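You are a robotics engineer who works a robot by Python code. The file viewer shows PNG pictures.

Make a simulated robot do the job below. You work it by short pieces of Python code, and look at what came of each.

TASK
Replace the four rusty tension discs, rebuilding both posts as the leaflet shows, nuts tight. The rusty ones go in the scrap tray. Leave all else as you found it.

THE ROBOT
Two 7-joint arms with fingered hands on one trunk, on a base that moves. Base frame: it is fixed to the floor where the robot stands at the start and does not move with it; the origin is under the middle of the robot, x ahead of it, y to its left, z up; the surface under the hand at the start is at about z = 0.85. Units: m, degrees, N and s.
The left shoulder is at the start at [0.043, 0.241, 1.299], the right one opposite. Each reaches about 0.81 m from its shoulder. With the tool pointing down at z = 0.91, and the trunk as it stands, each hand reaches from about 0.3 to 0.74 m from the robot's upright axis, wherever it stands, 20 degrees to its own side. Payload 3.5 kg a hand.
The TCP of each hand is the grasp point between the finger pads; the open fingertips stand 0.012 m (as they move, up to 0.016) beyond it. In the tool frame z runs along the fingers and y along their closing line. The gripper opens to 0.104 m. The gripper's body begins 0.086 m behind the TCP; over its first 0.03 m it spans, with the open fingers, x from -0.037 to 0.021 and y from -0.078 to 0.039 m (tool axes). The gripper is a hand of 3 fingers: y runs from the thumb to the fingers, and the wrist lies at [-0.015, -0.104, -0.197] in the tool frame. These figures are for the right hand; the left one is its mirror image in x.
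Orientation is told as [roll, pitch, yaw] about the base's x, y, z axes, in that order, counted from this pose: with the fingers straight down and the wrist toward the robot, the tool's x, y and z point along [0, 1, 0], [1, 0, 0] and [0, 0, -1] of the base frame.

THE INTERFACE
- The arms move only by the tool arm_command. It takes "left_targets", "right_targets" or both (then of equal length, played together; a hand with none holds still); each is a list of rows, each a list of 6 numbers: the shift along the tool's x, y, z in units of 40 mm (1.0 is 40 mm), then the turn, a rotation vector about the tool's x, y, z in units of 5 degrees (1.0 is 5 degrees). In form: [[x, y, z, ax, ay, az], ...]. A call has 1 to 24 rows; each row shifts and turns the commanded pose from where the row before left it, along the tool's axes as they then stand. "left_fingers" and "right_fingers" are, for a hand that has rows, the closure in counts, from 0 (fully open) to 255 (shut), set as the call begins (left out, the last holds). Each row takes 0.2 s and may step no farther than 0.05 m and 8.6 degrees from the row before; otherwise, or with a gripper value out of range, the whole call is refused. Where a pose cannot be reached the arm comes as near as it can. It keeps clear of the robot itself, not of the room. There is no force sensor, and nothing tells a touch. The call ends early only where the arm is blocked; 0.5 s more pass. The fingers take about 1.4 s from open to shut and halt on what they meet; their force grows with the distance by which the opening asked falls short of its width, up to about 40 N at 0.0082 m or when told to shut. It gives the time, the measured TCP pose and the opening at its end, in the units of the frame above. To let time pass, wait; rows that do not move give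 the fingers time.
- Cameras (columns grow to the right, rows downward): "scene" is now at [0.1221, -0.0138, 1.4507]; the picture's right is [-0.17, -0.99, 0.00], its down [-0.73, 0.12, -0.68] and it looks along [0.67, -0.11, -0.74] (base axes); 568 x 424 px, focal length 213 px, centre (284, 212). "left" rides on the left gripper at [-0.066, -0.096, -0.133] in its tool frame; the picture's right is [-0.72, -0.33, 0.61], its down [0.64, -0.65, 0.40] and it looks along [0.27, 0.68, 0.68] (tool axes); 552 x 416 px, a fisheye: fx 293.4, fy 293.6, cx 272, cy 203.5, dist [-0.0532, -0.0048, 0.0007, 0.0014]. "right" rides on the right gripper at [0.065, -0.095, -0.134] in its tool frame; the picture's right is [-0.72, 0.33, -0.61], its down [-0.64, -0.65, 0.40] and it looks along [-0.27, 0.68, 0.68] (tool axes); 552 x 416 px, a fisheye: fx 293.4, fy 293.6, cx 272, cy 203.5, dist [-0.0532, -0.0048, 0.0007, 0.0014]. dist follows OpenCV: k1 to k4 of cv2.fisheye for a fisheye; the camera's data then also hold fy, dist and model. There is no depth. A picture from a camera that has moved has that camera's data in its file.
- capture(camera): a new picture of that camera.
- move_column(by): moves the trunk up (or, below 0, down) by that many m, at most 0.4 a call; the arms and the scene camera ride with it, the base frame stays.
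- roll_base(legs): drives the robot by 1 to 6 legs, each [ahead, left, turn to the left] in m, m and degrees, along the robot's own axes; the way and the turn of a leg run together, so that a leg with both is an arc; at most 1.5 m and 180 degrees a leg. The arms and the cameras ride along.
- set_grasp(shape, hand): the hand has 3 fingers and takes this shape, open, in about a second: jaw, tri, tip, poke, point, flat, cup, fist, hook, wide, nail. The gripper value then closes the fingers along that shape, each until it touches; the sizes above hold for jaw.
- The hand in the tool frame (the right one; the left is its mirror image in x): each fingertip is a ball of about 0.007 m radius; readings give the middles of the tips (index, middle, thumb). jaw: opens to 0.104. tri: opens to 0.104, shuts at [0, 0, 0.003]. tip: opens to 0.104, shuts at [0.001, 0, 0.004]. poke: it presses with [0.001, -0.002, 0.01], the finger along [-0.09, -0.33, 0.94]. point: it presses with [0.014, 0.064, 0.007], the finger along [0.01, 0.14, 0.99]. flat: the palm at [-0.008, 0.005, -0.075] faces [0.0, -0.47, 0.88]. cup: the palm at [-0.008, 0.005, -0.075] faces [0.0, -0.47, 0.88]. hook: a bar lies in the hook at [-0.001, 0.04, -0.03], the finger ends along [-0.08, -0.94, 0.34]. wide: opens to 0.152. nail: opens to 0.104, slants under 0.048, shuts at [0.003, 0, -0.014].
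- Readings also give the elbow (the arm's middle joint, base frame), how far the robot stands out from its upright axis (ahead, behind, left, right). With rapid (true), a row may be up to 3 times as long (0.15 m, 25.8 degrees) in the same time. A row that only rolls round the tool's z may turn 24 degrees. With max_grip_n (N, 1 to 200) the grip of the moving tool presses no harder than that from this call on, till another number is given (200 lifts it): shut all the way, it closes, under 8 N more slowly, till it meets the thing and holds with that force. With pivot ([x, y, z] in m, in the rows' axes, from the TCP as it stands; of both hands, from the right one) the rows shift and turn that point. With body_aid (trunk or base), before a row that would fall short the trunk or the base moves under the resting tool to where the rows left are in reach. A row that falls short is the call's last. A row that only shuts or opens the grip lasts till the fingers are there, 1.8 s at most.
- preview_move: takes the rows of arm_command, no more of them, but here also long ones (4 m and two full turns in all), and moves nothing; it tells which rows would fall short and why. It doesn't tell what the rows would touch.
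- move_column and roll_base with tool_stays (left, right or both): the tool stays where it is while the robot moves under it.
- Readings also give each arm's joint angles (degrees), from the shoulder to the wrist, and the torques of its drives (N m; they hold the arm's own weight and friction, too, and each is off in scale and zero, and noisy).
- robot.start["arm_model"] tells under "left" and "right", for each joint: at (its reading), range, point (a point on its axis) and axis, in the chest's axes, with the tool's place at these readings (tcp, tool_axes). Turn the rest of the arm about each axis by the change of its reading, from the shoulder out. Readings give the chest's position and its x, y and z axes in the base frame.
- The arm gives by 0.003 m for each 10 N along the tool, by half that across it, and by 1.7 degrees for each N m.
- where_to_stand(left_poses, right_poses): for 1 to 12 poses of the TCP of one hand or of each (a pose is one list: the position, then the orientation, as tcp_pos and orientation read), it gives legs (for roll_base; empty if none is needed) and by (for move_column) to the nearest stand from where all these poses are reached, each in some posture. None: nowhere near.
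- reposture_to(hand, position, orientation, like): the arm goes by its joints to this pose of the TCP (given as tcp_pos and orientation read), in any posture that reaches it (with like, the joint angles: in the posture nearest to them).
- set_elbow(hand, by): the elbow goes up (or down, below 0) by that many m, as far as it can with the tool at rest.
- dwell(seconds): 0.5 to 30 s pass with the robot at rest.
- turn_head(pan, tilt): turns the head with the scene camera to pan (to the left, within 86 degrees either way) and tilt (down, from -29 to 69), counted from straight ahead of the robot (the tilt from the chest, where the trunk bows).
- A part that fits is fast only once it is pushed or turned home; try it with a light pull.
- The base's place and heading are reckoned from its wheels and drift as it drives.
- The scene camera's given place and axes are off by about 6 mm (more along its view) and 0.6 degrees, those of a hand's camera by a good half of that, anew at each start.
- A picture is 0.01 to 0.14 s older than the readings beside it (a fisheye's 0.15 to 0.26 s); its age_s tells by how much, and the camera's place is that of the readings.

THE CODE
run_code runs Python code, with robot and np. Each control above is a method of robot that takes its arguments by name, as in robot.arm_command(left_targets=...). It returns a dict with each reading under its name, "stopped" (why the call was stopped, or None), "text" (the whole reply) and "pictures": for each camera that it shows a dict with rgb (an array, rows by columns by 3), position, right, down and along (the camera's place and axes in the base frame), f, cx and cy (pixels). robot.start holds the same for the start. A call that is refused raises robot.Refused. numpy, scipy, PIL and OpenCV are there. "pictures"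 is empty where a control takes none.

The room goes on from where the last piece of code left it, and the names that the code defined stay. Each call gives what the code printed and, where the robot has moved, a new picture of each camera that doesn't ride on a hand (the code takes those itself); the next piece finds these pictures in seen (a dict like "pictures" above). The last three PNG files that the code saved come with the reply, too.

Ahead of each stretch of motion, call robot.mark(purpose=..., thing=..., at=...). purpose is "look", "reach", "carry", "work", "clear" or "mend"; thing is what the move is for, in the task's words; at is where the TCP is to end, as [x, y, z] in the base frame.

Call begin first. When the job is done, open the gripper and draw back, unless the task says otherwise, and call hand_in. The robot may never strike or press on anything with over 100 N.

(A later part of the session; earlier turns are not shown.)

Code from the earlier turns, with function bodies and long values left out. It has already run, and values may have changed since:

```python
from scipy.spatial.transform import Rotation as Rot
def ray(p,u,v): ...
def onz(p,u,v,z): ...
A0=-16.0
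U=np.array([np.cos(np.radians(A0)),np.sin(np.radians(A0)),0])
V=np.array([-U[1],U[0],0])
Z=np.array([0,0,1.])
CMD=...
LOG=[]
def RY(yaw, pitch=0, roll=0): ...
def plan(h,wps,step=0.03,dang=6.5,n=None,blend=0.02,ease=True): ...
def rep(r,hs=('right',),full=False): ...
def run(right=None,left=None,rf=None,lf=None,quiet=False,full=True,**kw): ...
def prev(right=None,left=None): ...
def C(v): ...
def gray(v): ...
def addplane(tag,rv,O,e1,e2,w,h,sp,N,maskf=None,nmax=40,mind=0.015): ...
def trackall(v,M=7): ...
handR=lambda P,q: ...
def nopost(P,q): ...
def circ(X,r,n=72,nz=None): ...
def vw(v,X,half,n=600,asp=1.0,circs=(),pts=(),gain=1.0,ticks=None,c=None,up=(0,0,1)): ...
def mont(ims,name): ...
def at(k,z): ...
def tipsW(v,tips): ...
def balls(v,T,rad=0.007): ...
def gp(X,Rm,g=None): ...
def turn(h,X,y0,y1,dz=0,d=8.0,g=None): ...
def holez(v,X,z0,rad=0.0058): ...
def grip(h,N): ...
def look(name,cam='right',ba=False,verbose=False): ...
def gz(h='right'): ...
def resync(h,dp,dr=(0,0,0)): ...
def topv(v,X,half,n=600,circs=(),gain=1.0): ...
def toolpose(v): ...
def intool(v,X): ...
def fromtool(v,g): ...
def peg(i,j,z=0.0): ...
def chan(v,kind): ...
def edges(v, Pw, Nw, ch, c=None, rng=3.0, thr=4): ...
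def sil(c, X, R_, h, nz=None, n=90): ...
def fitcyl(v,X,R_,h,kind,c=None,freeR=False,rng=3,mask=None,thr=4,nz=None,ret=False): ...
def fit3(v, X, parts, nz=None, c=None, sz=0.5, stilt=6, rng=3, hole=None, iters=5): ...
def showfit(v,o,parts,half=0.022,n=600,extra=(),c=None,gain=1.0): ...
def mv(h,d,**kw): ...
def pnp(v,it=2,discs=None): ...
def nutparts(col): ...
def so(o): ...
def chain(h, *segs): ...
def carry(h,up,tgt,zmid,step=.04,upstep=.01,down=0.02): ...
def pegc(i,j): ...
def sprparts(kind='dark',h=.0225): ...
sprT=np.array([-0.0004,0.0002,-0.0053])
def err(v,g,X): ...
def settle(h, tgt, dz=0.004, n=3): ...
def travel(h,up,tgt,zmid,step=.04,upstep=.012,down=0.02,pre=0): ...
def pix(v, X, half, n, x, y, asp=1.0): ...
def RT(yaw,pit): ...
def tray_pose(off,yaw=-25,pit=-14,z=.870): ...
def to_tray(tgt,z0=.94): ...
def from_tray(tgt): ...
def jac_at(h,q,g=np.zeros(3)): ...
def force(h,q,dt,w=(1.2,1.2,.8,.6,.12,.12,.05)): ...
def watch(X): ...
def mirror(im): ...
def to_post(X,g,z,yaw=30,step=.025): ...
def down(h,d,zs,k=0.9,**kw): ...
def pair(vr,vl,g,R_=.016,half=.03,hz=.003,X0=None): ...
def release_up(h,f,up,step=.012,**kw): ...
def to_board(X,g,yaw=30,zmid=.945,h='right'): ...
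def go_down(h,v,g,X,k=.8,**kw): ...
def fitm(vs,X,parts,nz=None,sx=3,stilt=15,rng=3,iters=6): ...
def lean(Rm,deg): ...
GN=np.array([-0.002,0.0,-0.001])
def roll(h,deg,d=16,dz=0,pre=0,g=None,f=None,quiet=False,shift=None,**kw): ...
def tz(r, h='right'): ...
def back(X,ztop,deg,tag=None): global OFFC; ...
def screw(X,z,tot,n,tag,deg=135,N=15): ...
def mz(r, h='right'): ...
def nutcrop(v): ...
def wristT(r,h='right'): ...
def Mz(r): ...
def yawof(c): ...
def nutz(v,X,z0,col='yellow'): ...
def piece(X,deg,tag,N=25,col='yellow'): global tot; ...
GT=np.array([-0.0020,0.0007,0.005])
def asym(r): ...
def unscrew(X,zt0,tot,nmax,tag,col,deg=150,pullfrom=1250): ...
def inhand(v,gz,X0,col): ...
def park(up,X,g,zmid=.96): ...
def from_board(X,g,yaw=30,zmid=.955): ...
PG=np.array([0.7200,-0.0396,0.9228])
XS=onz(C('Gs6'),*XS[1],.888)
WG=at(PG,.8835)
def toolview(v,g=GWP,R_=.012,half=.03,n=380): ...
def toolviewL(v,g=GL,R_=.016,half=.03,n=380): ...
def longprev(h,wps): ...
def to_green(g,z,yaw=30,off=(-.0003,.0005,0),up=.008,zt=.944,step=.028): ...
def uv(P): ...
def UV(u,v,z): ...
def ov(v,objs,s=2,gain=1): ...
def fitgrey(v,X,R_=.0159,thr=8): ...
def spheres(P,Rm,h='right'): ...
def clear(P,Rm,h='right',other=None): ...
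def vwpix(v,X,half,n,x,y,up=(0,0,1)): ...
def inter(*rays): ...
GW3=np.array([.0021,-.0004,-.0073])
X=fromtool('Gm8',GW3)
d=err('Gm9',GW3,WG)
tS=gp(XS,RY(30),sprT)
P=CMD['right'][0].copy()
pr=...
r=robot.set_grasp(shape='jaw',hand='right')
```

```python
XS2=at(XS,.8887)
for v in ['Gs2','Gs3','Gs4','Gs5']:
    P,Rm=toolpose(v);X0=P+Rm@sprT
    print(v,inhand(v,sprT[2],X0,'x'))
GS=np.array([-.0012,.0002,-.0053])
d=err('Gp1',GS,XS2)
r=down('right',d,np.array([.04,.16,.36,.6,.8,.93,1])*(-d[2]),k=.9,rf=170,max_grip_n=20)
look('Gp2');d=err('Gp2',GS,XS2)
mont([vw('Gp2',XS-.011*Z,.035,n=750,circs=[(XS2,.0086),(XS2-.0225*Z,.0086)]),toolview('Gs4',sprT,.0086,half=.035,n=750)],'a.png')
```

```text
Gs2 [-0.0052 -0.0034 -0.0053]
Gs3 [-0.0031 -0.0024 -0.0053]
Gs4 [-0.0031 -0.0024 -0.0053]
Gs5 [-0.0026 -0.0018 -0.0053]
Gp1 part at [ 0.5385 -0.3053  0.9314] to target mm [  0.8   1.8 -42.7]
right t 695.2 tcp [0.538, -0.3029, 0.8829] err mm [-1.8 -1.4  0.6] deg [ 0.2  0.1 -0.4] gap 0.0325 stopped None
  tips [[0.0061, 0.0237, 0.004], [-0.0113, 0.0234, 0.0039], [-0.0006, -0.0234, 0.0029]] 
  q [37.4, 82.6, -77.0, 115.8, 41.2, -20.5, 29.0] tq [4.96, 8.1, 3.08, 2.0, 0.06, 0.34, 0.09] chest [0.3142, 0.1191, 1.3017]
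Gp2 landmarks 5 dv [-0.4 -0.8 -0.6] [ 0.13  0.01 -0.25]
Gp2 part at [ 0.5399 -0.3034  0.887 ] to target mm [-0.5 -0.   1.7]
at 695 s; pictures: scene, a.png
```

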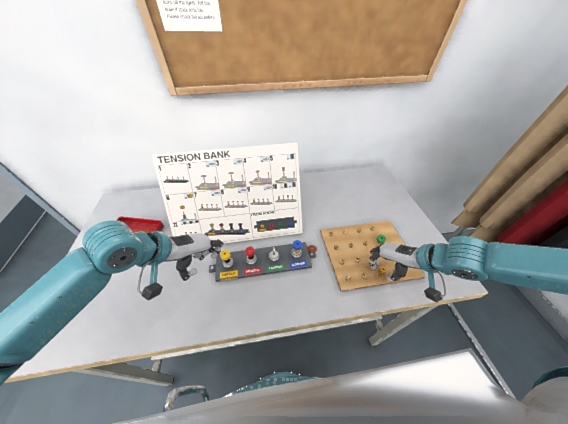

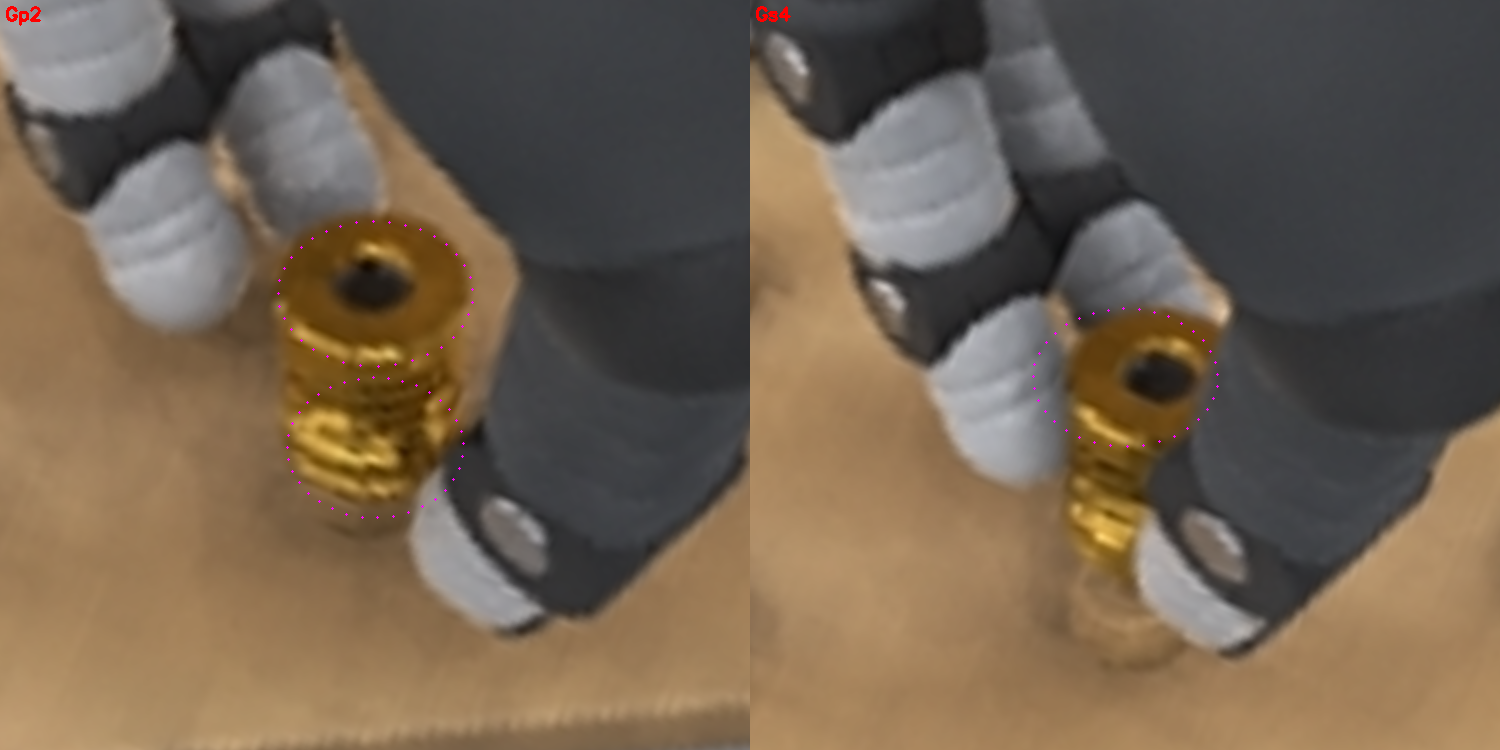

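```python
r=grip('right',6);rep(r,['right'],True)
look('Gp3')
robot.mark(purpose='carry',thing='brass spring of the green post',at=[float(x) for x in gp(at(PG,.907),RY(30),GS)[0]])
r=run(right=mv('right',.016*Z,step=.005,ease=False),max_grip_n=6)
look('Gp4')
GS=np.array([-.0012,-.0003,-.007])
def toolspr(v,g=GS,n=500):
    P,Rm=toolpose(v);X=P+Rm@g
    return vw(v,X+.011*Rm[:,2],.03,n=n,circs=[(X,.0086),(X+.0225*Rm[:,2],.0086)])
mont([toolspr(v) for v in ['Gp2','Gp3','Gp4']],'a.png')
```

```text
right t 696.7 tcp [0.5383, -0.3024, 0.8832] err mm [-1.5 -0.9  0.9] deg [ 0.2  0.1 -0.4] gap 0.0104 stopped None
  tips [[0.0071, 0.0079, 0.0039], [-0.0115, 0.0121, 0.0041], [-0.0002, -0.0148, 0.0028]] 
  q [37.4, 82.6, -77.0, 115.8, 41.2, -20.5, 29.0] tq [4.26, 8.62, 2.72, 0.86, -0.06, 0.17, 0.07] chest [0.3143, 0.1192, 1.3016]
Gp3 landmarks 5 dv [-0.1  0.3  0.1] [ 0.13 -0.04 -0.36]
right t 698.1 tcp [0.5386, -0.303, 0.8983] err mm [-1.2 -1.5 -0. ] deg [ 0.1  0.1 -0.3] gap 0.0102 stopped None
  tips [[0.0064, 0.0084, 0.0034], [-0.0108, 0.0115, 0.0034], [0.0004, -0.0157, 0.002]] 
  q [38.9, 84.6, -76.4, 118.0, 44.8, -21.9, 26.6] tq [5.36, 7.83, 3.19, 1.36, 0.14, 0.35, 0.04] chest [0.3142, 0.1191, 1.3017]
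Gp4 landmarks 6 dv [-0.4 -0.2 -0.5] [ 0.09  0.02 -0.35]
at 698 s; pictures: scene, a.png
```

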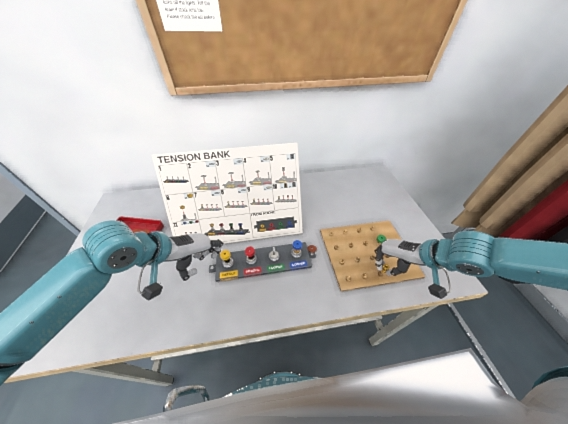

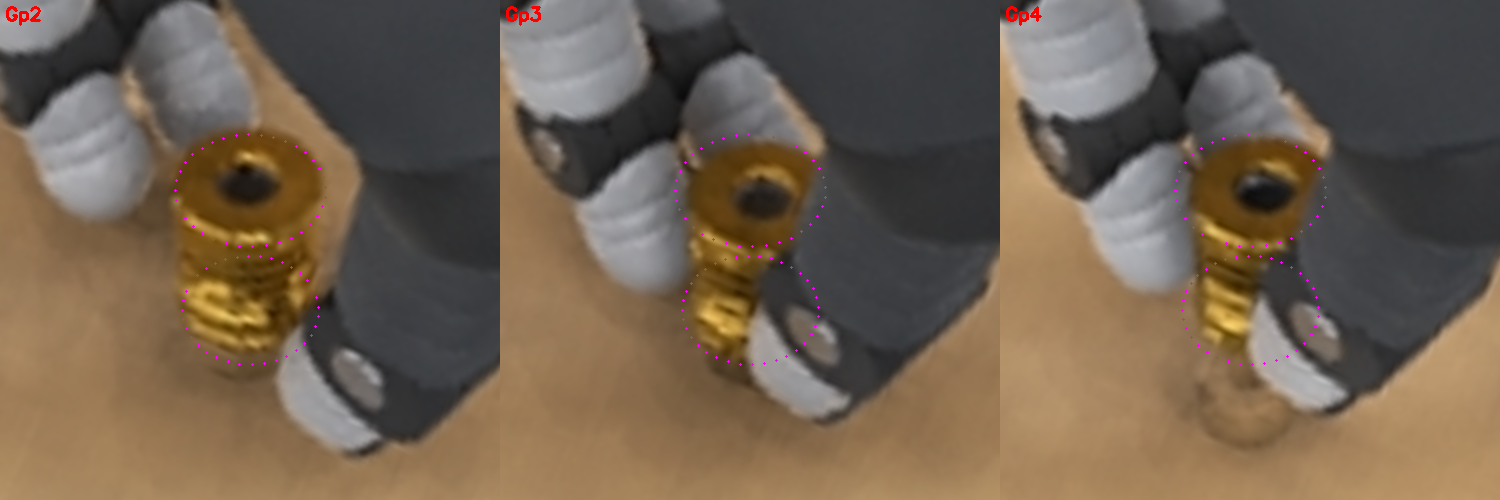

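```python
GS=np.array([-.0025,-.0018,-.007])
pr=to_green(GS,.948,off=(.0006,.001,0),up=.006,zt=.958,step=.035);print(len(pr))
r=run(right=pr,max_grip_n=6)
look('Gp5');look('Gp5l','left')
d=err('Gp5',GS,at(PG,.948))
X=fromtool('Gp5',GS)
mont([vw(v,X-.016*Z,.035,n=750,circs=[(X,.0086),(X-.0225*Z,.0086),(at(PG,.917),.002),(at(PG,.905),.003)],gain=g_) for v,g_ in (('Gp5',1),('Gp5l',1.3))],'a.png')
```

```text
18
right t 701.7 tcp [0.7225, -0.0383, 0.9432] err mm [ 0.8 -2.6  2.2] deg [-0.  -0.2  0.1] gap 0.0097 stopped None
  tips [[0.0064, 0.0084, 0.0034], [-0.0109, 0.0104, 0.0036], [0.0007, -0.0149, 0.0027]] 
  q [56.2, 29.1, -75.8, 107.1, 30.9, -67.4, 47.5] tq [10.9, 0.95, 3.72, 3.31, -0.33, 0.39, 0.14] chest [0.3137, 0.117, 1.3007]
Gp5 landmarks 51 dv [ 0.7 -1.2  2.2] [-0.04 -0.23  0.02]
Gp5l landmarks 29 dv [2.4 2.2 0.3] [ 0.06 -0.05  0.03]
Gp5 part at [ 0.7213 -0.0398  0.9502] to target mm [-1.3  0.2 -2.2]
at 702 s; pictures: scene, a.png
```

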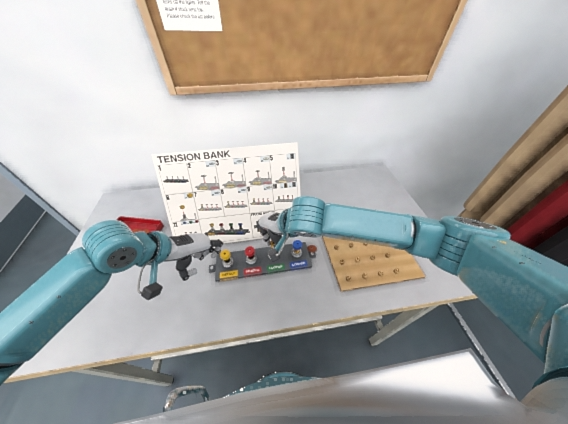

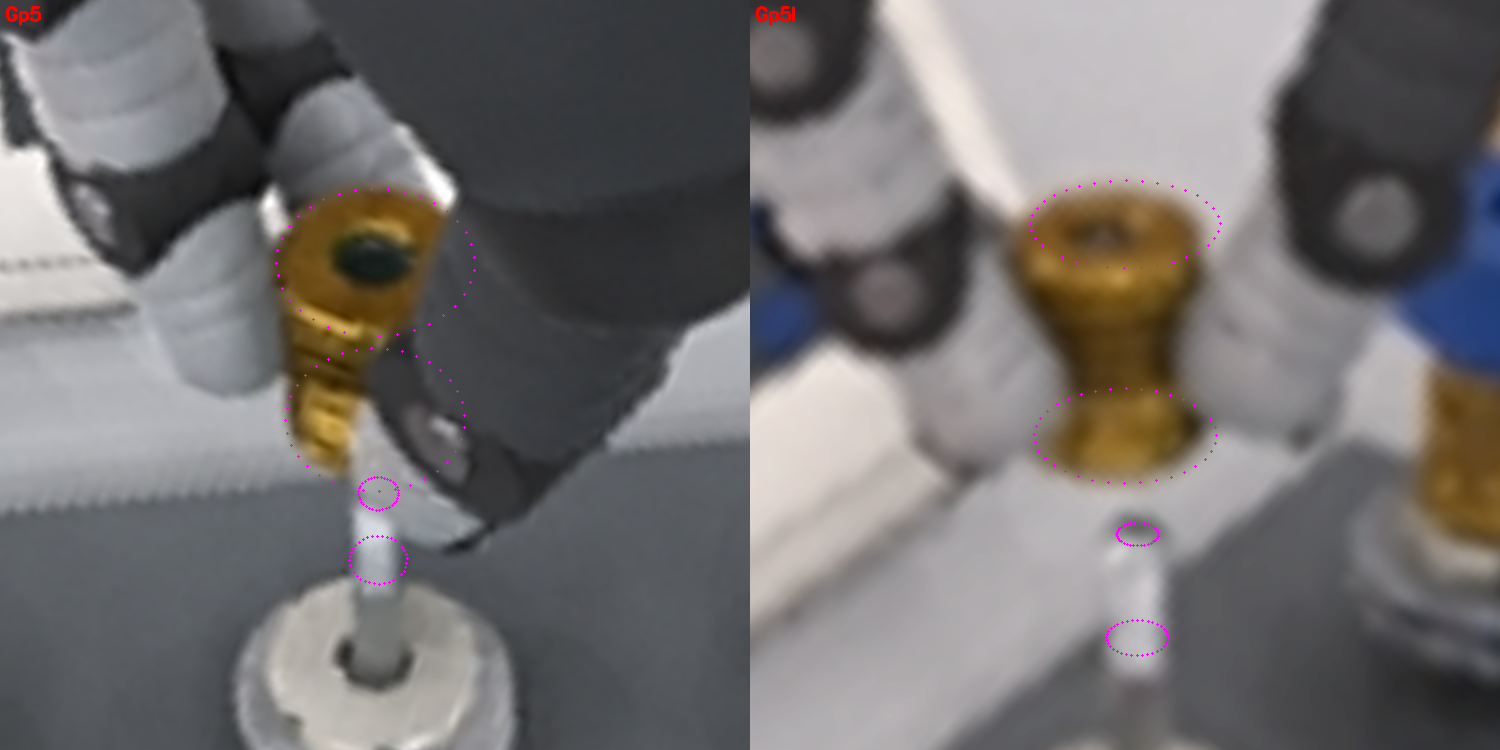

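```python
Xc=X-.016*Z
top,res=inter(vwpix('Gp5',Xc,.035,750,375,257),vwpix('Gp5l',Xc,.035,750,356,235));print(res,uv(top),intool('Gp5',top))
bot=at(X+.0009*U,top[2]-.0225);print(uv(bot))
gtop=intool('Gp5',top);gbot=intool('Gp5',bot)
Rc=Rot.from_rotvec(np.radians(-3.5)*V).as_matrix();P,Rm=CMD['right'];P=P.copy();R2=Rc@Rm
d=at(PG,.9205)-bot;print(d)
B_=P+Rm@gbot
pr=[]
for a,b in ((.4,.15),(.85,.5),(1,.85),(1,1)):
    Ra=Rot.from_rotvec(np.radians(-3.5*a)*V).as_matrix()@Rm;pr.append((B_+d*np.array([a,a,b])-Ra@gbot,Ra))
r=run(right=pr,max_grip_n=6)
look('Gp6');look('Gp6l','left')
t_=fromtool('Gp6',gtop);b_=fromtool('Gp6',gbot);print(uv(t_),uv(b_))
mont([vw(v,b_+.005*Z,.03,n=750,circs=[(t_,.0086),(b_,.0086),(at(PG,.917),.002),(at(PG,.905),.003)],gain=g_) for v,g_ in (('Gp6',1),('Gp6l',1.3))],'a.png')
```

```text
[np.float64(0.06), np.float64(0.06)] [ 3.6 -0.1 99.6] [-0.0039  0.0001 -0.0049]
[ 2.2  0.2 77.1]
[-0.0022  0.0004 -0.0051]
right t 702.8 tcp [0.7168, -0.0358, 0.9366] err mm [-1.7 -0.8  0.8] deg [-0.1  0.1 -0. ] gap 0.0097 stopped None
  tips [[0.0064, 0.0084, 0.0034], [-0.0109, 0.0104, 0.0036], [0.0007, -0.0149, 0.0027]] 
  q [54.2, 29.8, -76.6, 109.2, 25.2, -66.8, 49.5] tq [10.58, -0.2, 3.66, 3.01, -0.3, 0.3, 0.1] chest [0.3138, 0.1171, 1.3007]
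Gp6 landmarks 50 dv [-0.7 -1.4  0.9] [0.08 0.15 0.02]
Gp6l landmarks 29 dv [2.3 2.1 0.3] [ 0.08 -0.04  0.03]
[-1.3 -0.8 93.2] [-1.4 -0.6 70.6]
at 703 s; pictures: scene, a.png
```

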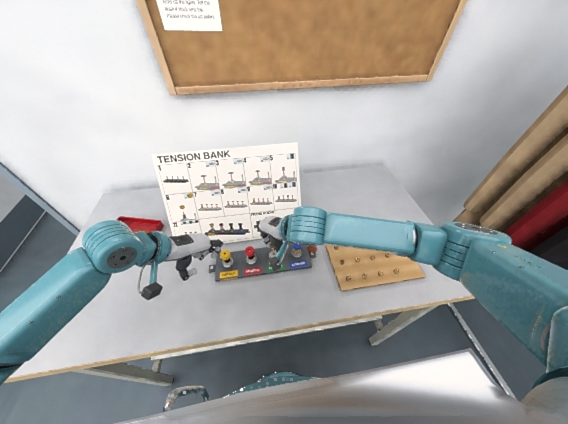

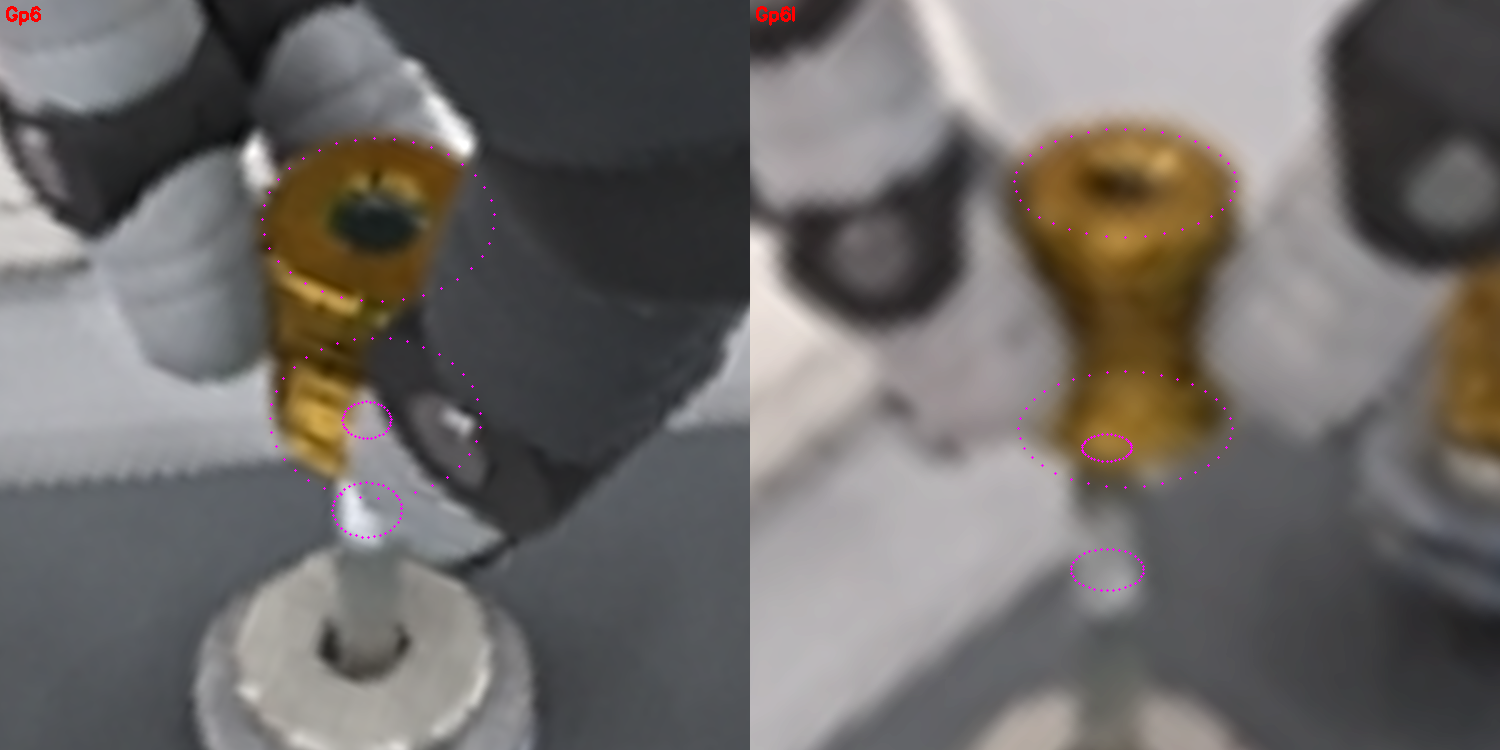

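```python
dd=.0011*U+.0010*V
P,Rm=CMD['right'];P=P.copy()
r=run(right=[(P+dd*a-z*Z,Rm) for a,z in ((.9,0),(1,.002),(1,.006),(1,.011),(1,.015))],max_grip_n=6)
look('Gp7');look('Gp7l','left')
t_=fromtool('Gp7',gtop);b_=fromtool('Gp7',gbot);print(uv(t_),uv(b_))
mont([vw(v,b_+.005*Z,.03,n=750,circs=[(t_,.0086),(b_,.0086),(at(PG,.917),.002)],gain=g_) for v,g_ in (('Gp7',1),('Gp7l',1.3))],'a.png')
```

```text
right t 704.2 tcp [0.7196, -0.0375, 0.9201] err mm [-0.3 -3.2 -0.7] deg [ 0.   0.1 -0. ] gap 0.0097 stopped None
  tips [[0.0064, 0.0084, 0.0034], [-0.0122, 0.0101, 0.0046], [0.0007, -0.0149, 0.0027]] 
  q [53.6, 29.5, -78.1, 106.7, 23.9, -64.1, 50.0] tq [10.12, -0.01, 3.59, 2.95, -0.39, 0.16, 0.14] chest [0.3137, 0.1166, 1.301]
Gp7 landmarks 48 dv [-0.3 -2.4  0.1] [0.13 0.22 0.  ]
Gp7l landmarks 29 dv [2.3 2.1 0.2] [ 0.08 -0.05  0.03]
[ 0.5 -0.6 77.4] [ 0.3 -0.4 54.9]
at 704 s; pictures: scene, a.png
```

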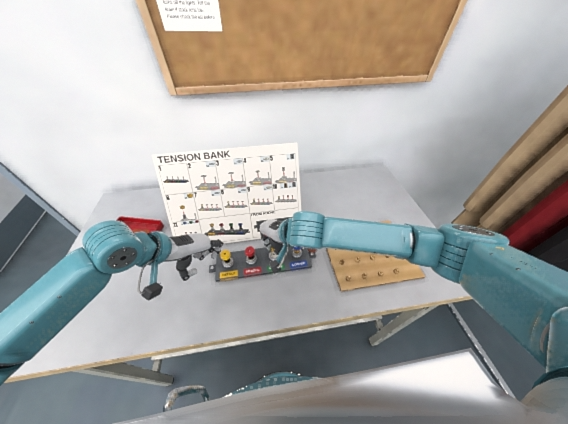

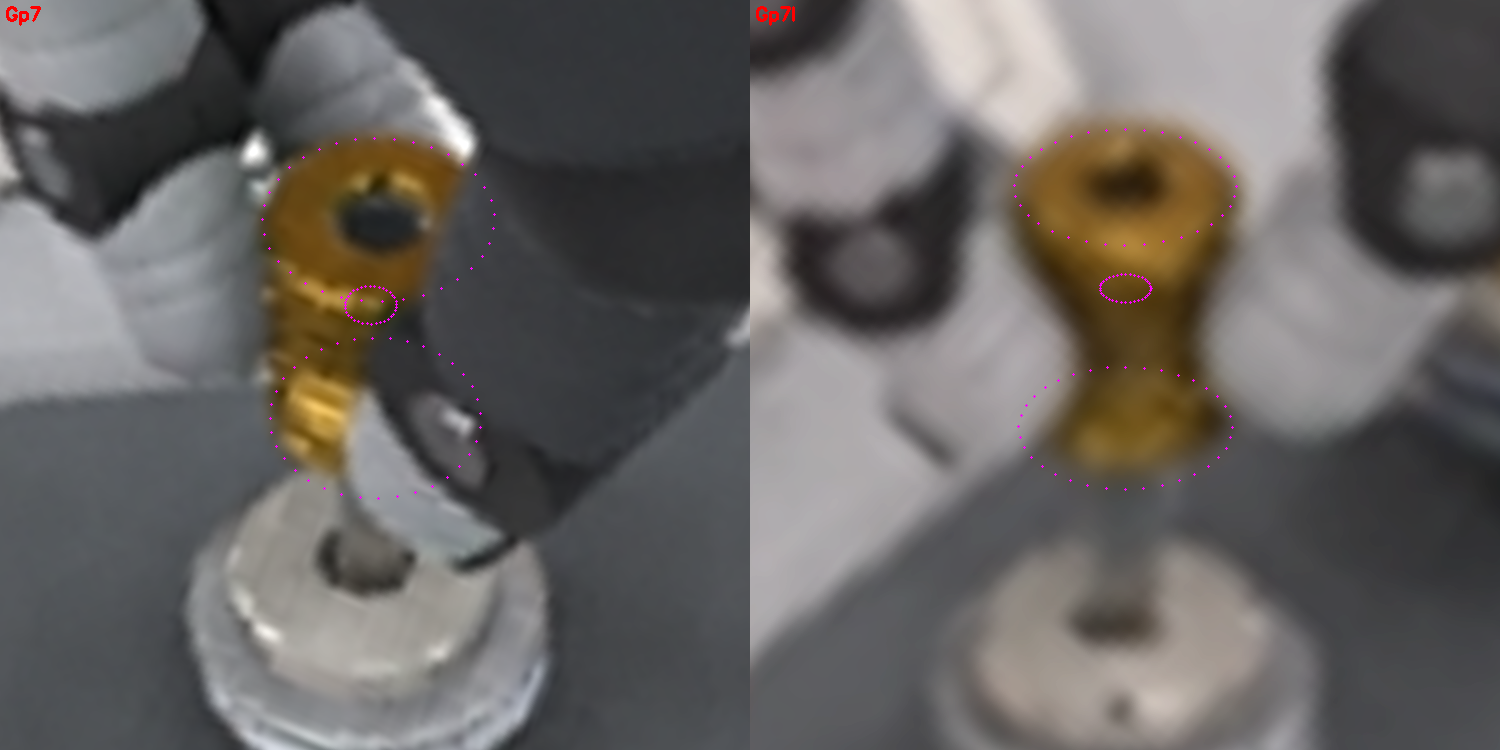

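```python
dd=-.0003*U+.0006*V
r=down('right',dd,[.003,.009,.014,.017,.0185],k=1,max_grip_n=6)
look('Gp8');look('Gp8l','left')
t_=fromtool('Gp8',gtop);print(uv(t_))
X=at(PG,.907)
mont([vw(v,X-.012*Z,.03,n=750,circs=[(X,.0086),(WG,.0086)],gain=g_) for v,g_ in (('Gp8',1),('Gp8l',1.3))],'a.png')
```

```text
right t 705.5 tcp [0.7173, -0.0356, 0.9039] err mm [-2.4 -1.9  1.6] deg [ 0.   0.1 -0. ] gap 0.0096 stopped None
  tips [[0.0062, 0.0088, 0.0032], [-0.0119, 0.0109, 0.0036], [0.0007, -0.0149, 0.0027]] 
  q [51.8, 28.8, -78.7, 104.5, 21.8, -62.0, 50.2] tq [10.1, 0.5, 3.38, 3.16, -0.27, 0.44, 0.06] chest [0.3137, 0.1165, 1.301]
Gp8 landmarks 47 dv [-0.7 -1.2  2. ] [ 0.08  0.18 -0.03]
Gp8l landmarks 29 dv [2.3 1.9 0.3] [ 0.08 -0.05  0.03]
[-0.5  1.  60.8]
at 706 s; pictures: scene, a.png
```

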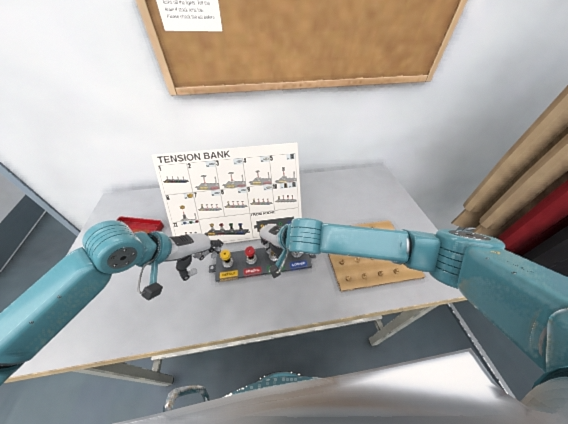

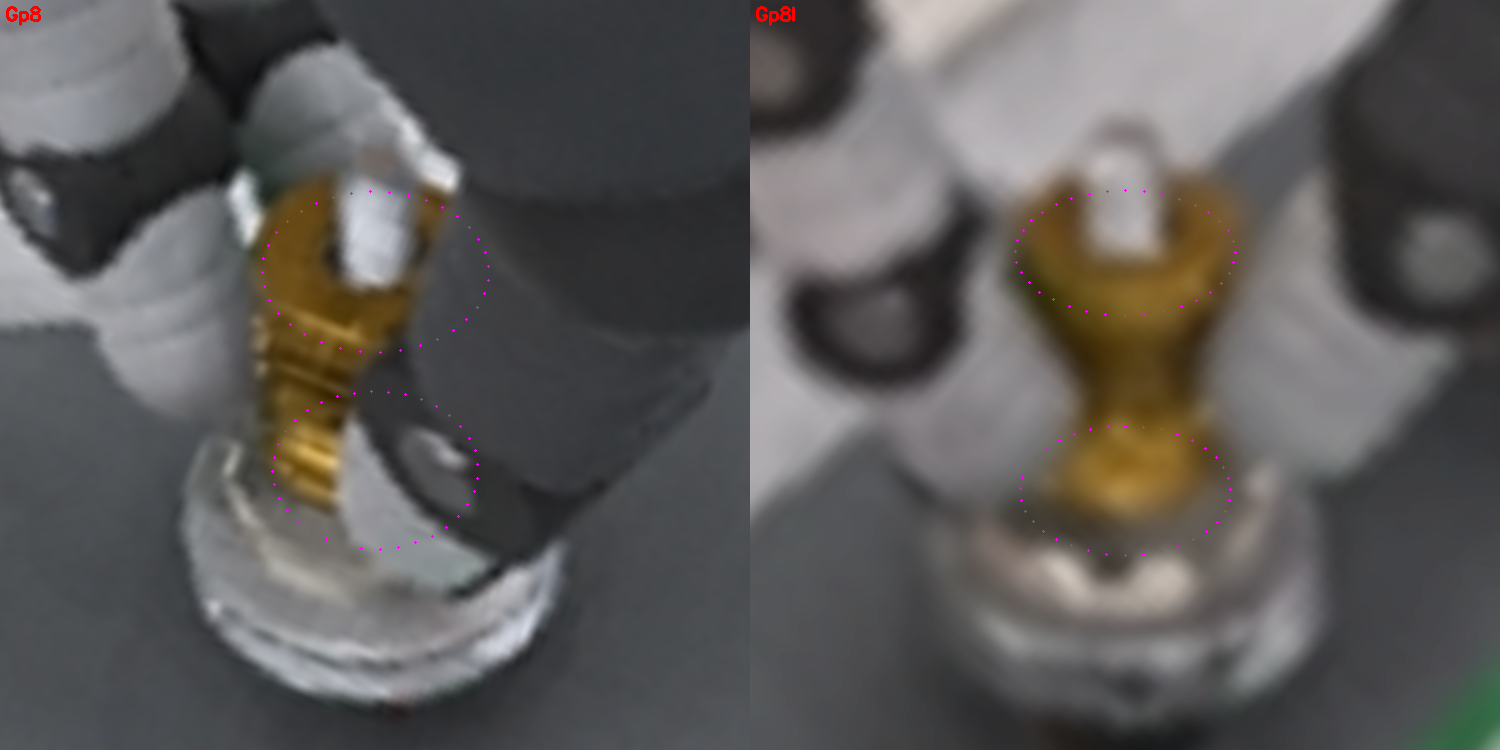

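```python
robot.mark(purpose='clear',thing='brass spring of the green post',at=[float(x) for x in at(CMD['right'][0],.938)])
r=release_up('right',158,.036,max_grip_n=20)
look('Gp9');look('Gp9l','left')
XN=np.array([.6309,-.3804,.8802])
robot.mark(purpose='reach',thing='green nut',at=[float(x) for x in gp(XN,RY(30),GN)[0]])
pr=to_board(XN+.015*Z,GN,zmid=.95);print(len(pr))
r=run(right=pr)
look('Gq1')
pn=nutparts('green');o=fit3('Gq1',XN,pn);print(o['X'],o['tilt'],o['cnt'],o['res'])
d=err('Gq1',GN,o['X'])
X=at(PG,.907)
mont([vw('Gp9',X-.012*Z,.03,n=500,circs=[(X,.0086),(WG,.0086)]),vw('Gp9l',X-.012*Z,.03,n=500,circs=[(X,.0086),(WG,.0086)],gain=1.3),showfit('Gq1',o,pn,half=.035,n=500)],'a.png')
```

```text
Gp9 landmarks 49 dv [-0.  -2.2  0.4] [0.11 0.17 0.01]
Gp9l landmarks 29 dv [2.3 2.1 0.3] [ 0.07 -0.04  0.03]
16
right t 711.8 tcp [0.6293, -0.3793, 0.8941] err mm [-1.1 -0.8 -0.1] deg [ 0.1 -0.1 -0.1] gap 0.038 stopped None
  tips [[0.007, 0.0263, 0.0046], [-0.0111, 0.0268, 0.0037], [0.0003, -0.0275, 0.0027]] 
  q [52.5, 71.8, -78.2, 90.2, 89.4, -26.5, -18.9] tq [7.73, 6.57, 4.16, 0.76, 0.23, 0.4, 0.06] chest [0.3137, 0.1166, 1.301]
Gq1 landmarks 3 dv [0.  0.7 0.7] [ 0.12 -0.    0.14]
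[ 0.6332 -0.3809  0.8797] [2.1 0.1] [74, 90] 0.26744364483885885
Gq1 part at [ 0.6309 -0.3797  0.8959] to target mm [  2.3  -1.1 -16.2]
at 712 s; pictures: scene, a.png
```

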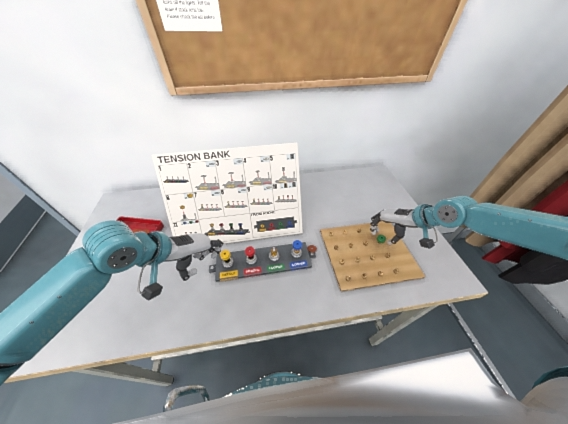

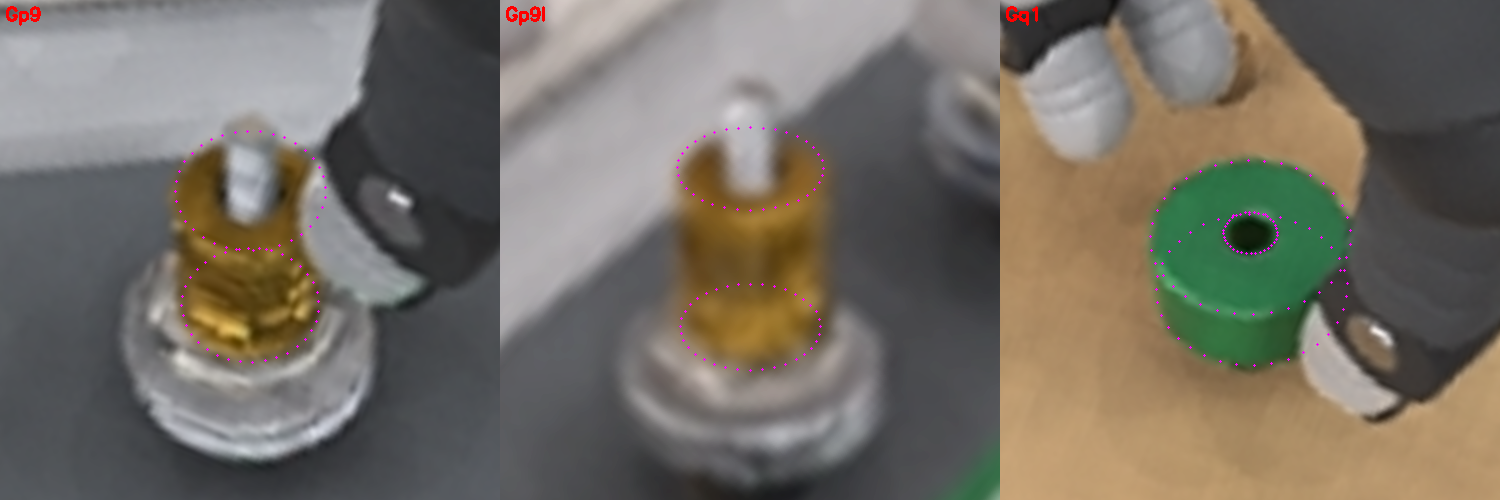

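```python
XN=o['X'].copy()
r=go_down('right','Gq1',GN,XN,k=.8)
look('Gq2')
o=fit3('Gq2',XN,pn,sz=1.5);print(o['X'],o['tilt'],o['cnt'],o['res'],intool('Gq2',o['X']))
mont([showfit('Gq2',o,pn,half=.035,n=600),toolview('Gq2',GN,.014,half=.035,n=600)],'a.png')
```

```text
Gq1 part at [ 0.6309 -0.3797  0.8959] to target mm [  2.3  -1.1 -16.2]
right t 713.1 tcp [0.6297, -0.3819, 0.8793] err mm [-2.6 -2.5  1.3] deg [ 0.2 -0.  -0.1] gap 0.038 stopped None
  tips [[0.007, 0.0263, 0.0046], [-0.0111, 0.0268, 0.0037], [0.0003, -0.0275, 0.0027]] 
  q [51.1, 69.9, -78.1, 87.4, 90.9, -25.3, -21.5] tq [7.97, 6.63, 3.66, 0.59, 0.17, 0.42, 0.11] chest [0.3138, 0.1166, 1.301]
Gq2 landmarks 0 dv [0. 0. 0.] [0. 0. 0.]
[ 0.6337 -0.3811  0.8771] [-0.9 -1. ] [78, 90] 0.27846913841777454 [-0.002  0.001  0.001]
at 713 s; pictures: scene, a.png
```

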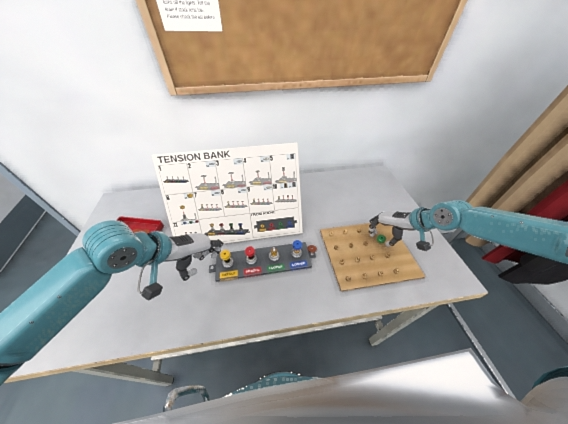

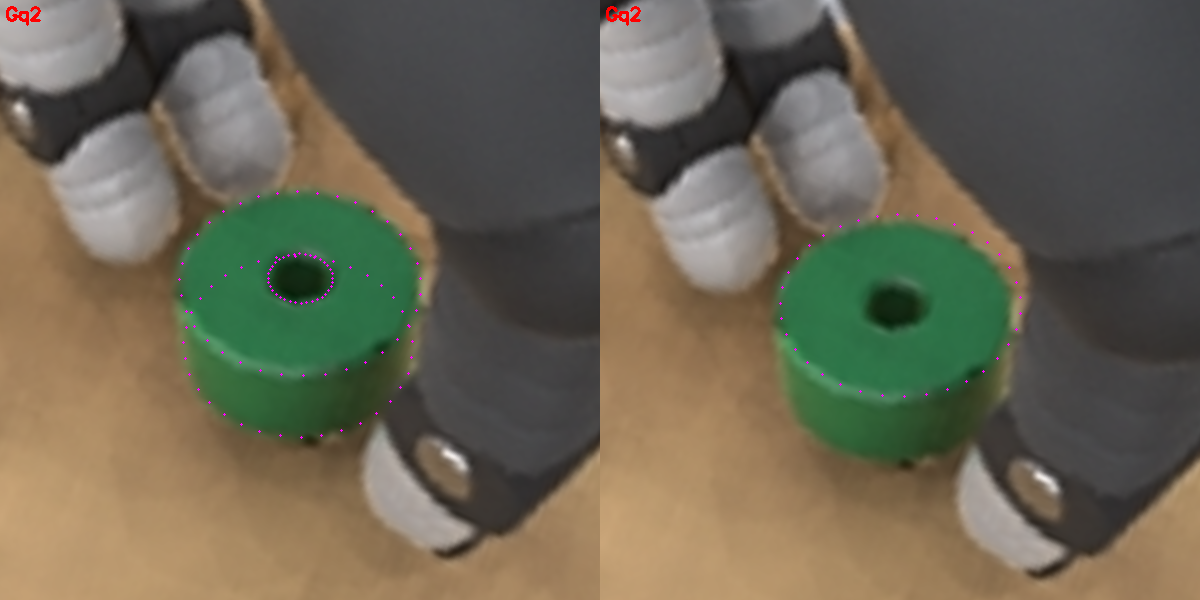

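```python
P,Rm=CMD['right'];P=P.copy()
r=run(right=[(P-.0018*Z+.0005*Rm[:,1],Rm)],quiet=True)
r=grip('right',12);rep(r,['right'],True)
robot.mark(purpose='carry',thing='green nut',at=[float(x) for x in gp(at(PG,.927),RY(120),GN)[0]])
r=run(right=mv('right',.016*Z,step=.006,ease=False),max_grip_n=12,quiet=True)
look('Gq3')
X=fromtool('Gq3',GN);o=fit3('Gq3',X,pn,sz=1.5);print(o['tilt'],o['cnt'],o['res'],intool('Gq3',o['X']))
mont([showfit('Gq3',o,pn,half=.035,n=600),toolview('Gq3',GN,.014,half=.035,n=600)],'a.png')
gN=intool('Gq3',o['X'])
tgt=gp(at(PG,.9385)+np.array([.0006,.001,0]),RY(120),gN);P=CMD['right'][0].copy()
pr=chain('right',lambda:plan('right',[(at(P,.935),RY(38)),(at(tgt[0]-.03*U-.12*V,.956),RY(95)),(at(tgt[0],.953),tgt[1]),(tgt[0]+.005*Z,None)],step=.035,dang=7.5,blend=.035),lambda:settle('right',tgt,.005))
print(len(pr));prev(right=pr)
print(longprev('right',[pr[8],pr[-1]]+[gp(at(PG,.925),RY(y),gN) for y in (120,60,0,-30)]))
```

```text
right t 715.1 tcp [0.6329, -0.3812, 0.8776] err mm [ 0.2 -2.   1.4] deg [ 0.1 -0.1 -0.1] gap 0.021 stopped None
  tips [[0.0065, 0.0167, 0.0044], [-0.0105, 0.0125, 0.0044], [-0.0002, -0.0241, 0.0034]] 
  q [51.1, 69.5, -78.1, 86.8, 91.0, -25.2, -21.7] tq [8.08, 6.85, 3.53, 0.75, 0.28, 0.14, 0.06] chest [0.3138, 0.1166, 1.3011]
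Gq3 landmarks 3 dv [-0.2  0.3 -0. ] [-0.04  0.03  0.23]
[-0.8 -1.1] [65, 89] 0.26821665020199165 [-0.0026 -0.0001 -0.0004]
18
every row is in reach
right fingertips at the last pose, as now bent (base frame): [[0.708, -0.029, 0.936], [0.725, -0.027, 0.937], [0.722, -0.064, 0.937]]
every row is in reach
right fingertips at the last pose, as now bent (base frame): [[0.735, -0.046, 0.922], [0.721, -0.056, 0.923], [0.705, -0.024, 0.923]]
at 716 s; pictures: scene, a.png
```

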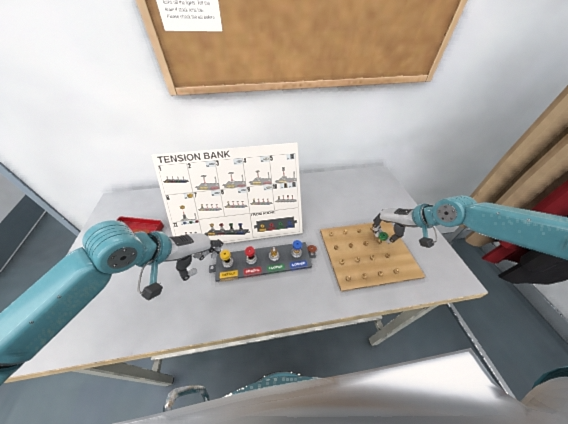

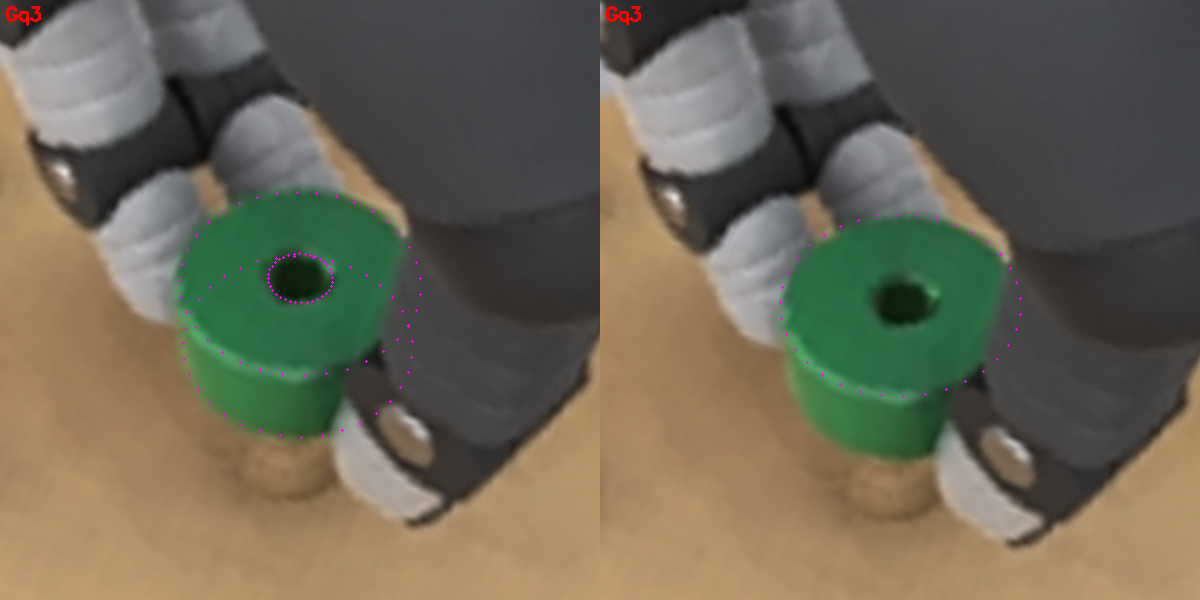

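```python
r=run(right=pr,max_grip_n=12)
look('Gq4');look('Gq4l','left')
X=fromtool('Gq4',gN);o=fitm(['Gq4','Gq4l'],X,[dict(p,cams='G') for p in pn[:1]]);print(uv(X),uv(o['X']),np.degrees(o['n'][:2]).round(1),o['cnt'],o['res'])
mont([vw(v,X-.01*Z,.035,n=750,circs=[(o['X'],.0138,o['n']),(o['X']-.0118*o['n'],.0138,o['n']),(at(PG,.917),.002),(at(PG,.907),.0086)],gain=g_) for v,g_ in (('Gq4',1),('Gq4l',1.3))],'a.png')
```

```text
right t 720.0 tcp [0.7162, -0.0418, 0.9399] err mm [-1.9 -2.7  1.8] deg [ 0.  -0.1 -0.4] gap 0.0185 stopped None
  tips [[0.0064, 0.014, 0.0036], [-0.0113, 0.0116, 0.0037], [-0.0002, -0.0227, 0.0035]] 
  q [68.1, 19.0, -78.0, 67.5, 103.0, -74.1, -79.4] tq [13.34, 0.33, 3.28, 2.01, 0.62, -0.05, 0.1] chest [0.3138, 0.1177, 1.3021]
Gq4 landmarks 17 dv [-0.5 -1.7  1.5] [-0.01 -0.18 -0.3 ]
Gq4l landmarks 29 dv [2.2 1.9 0.3] [ 0.09 -0.04  0.04]
[ 0.3 -0.7 91.5] [-0.3 -0.6 90.7] [-3.1 -2.6] [61, 0] 0.2969319211875677
at 720 s; pictures: scene, a.png
```

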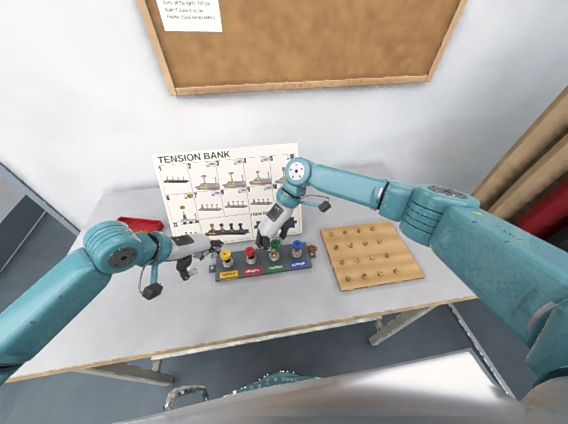

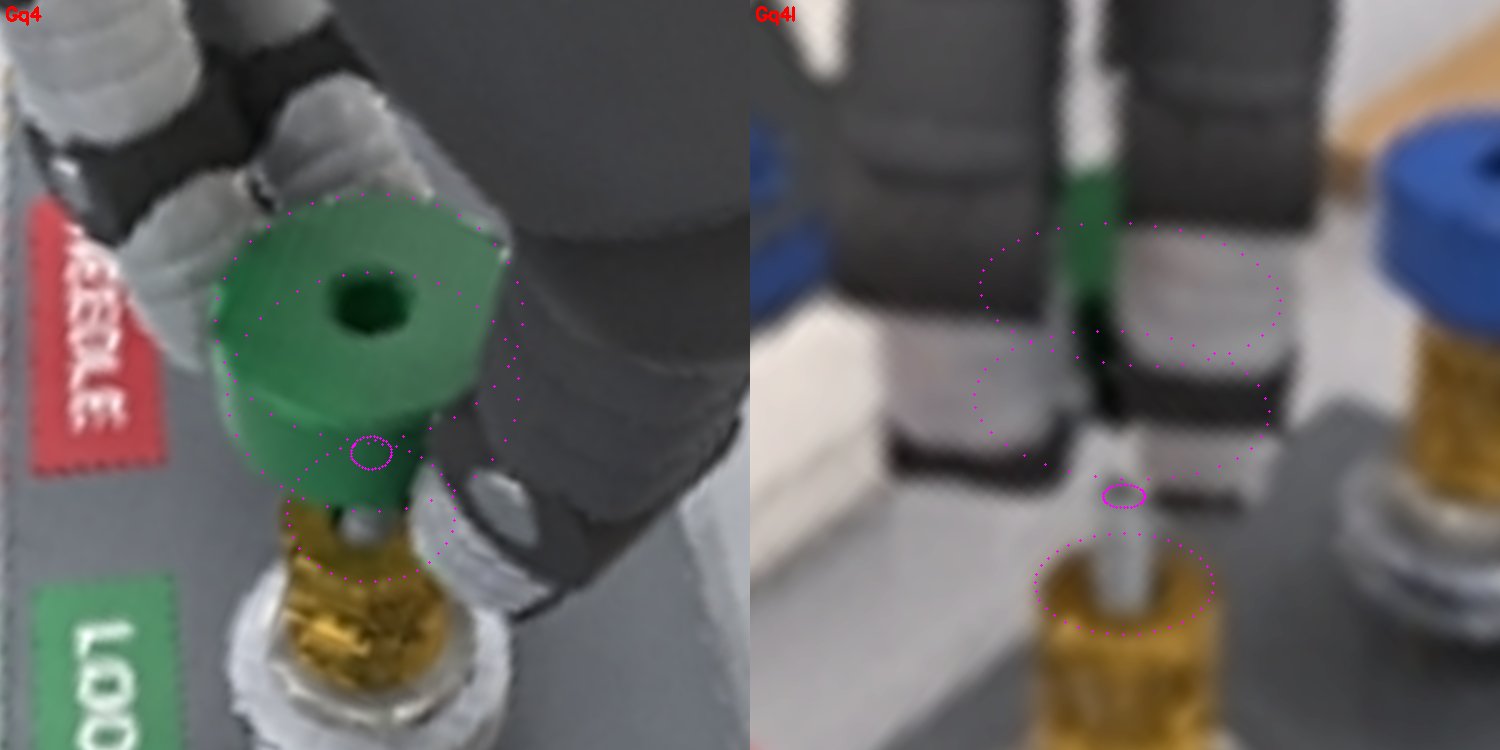

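```python
Q,w=holez('Gq4',X,X[2]);c=C('Gq4');dr=ray(c,*w);Xc=X-.01*Z
def vwxy(v,Xc,half,n,P):
    c=C(v);d=Xc-c['position'];D=np.linalg.norm(d);a=d/D;rt=np.cross(a,Z);rt/=np.linalg.norm(rt);dn=np.cross(a,rt);q=P-c['position'];s=D/(q@a)*n/(2*half);return np.array([q@rt*s+n/2,q@dn*s+n/2])
best=None
for z in np.arange(.938,.947,.001):
    Pn=onz(c,*w,z);ys=np.array([vwxy('Gq4l',Xc,.035,750,p_) for p_ in circ(Pn,.014,n=72)]);yb=np.array([vwxy('Gq4l',Xc,.035,750,p_) for p_ in circ(Pn-.012*Z,.014,n=72)])
    o2=fitcyl('Gq4',Pn,.014,.012,'green',freeR=True,thr=4)
    print(round(z,3),uv(Pn),intool('Gq4',Pn),'far/near/bottom',ys[:,1].min().round(),ys[:,1].max().round(),yb[:,1].max().round(),'R',o2 and round(o2[1]*1e3,2))
mont([toolview(v,GN,.014,half=.035,n=500) for v in ['Rn5','Gq3','Gq4']],'a.png')
```

```text
0.938 [-0.2  1.3 89.5] [-0.0031  0.0018  0.0016] far/near/bottom 237.0 389.0 504.0 R 14.01
0.939 [-0.3  0.4 90.5] [-0.0026  0.0011  0.0006] far/near/bottom 225.0 376.0 490.0 R 13.88
0.94 [-0.4 -0.4 91.5] [-0.0021  0.0004 -0.0004] far/near/bottom 212.0 362.0 477.0 R 13.75
0.941 [-0.4 -1.3 92.5] [-0.0016 -0.0003 -0.0014] far/near/bottom 200.0 349.0 464.0 R 13.62
0.942 [-0.5 -2.2 93.5] [-0.0011 -0.001  -0.0024] far/near/bottom 187.0 335.0 451.0 R 13.49
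0.943 [-0.6 -3.  94.5] [-0.0006 -0.0017 -0.0034] far/near/bottom 175.0 322.0 437.0 R 13.36
0.944 [-0.7 -3.9 95.5] [-0.0001 -0.0024 -0.0044] far/near/bottom 162.0 308.0 424.0 R 13.23
0.945 [-0.8 -4.8 96.5] [ 0.0004 -0.0031 -0.0054] far/near/bottom 150.0 295.0 411.0 R 13.1
0.946 [-0.9 -5.6 97.5] [ 0.0009 -0.0038 -0.0064] far/near/bottom 137.0 282.0 398.0 R 12.97
0.947 [-1.  -6.5 98.5] [ 0.0014 -0.0045 -0.0074] far/near/bottom 125.0 268.0 385.0 R 12.84
at 720 s; pictures: a.png
```

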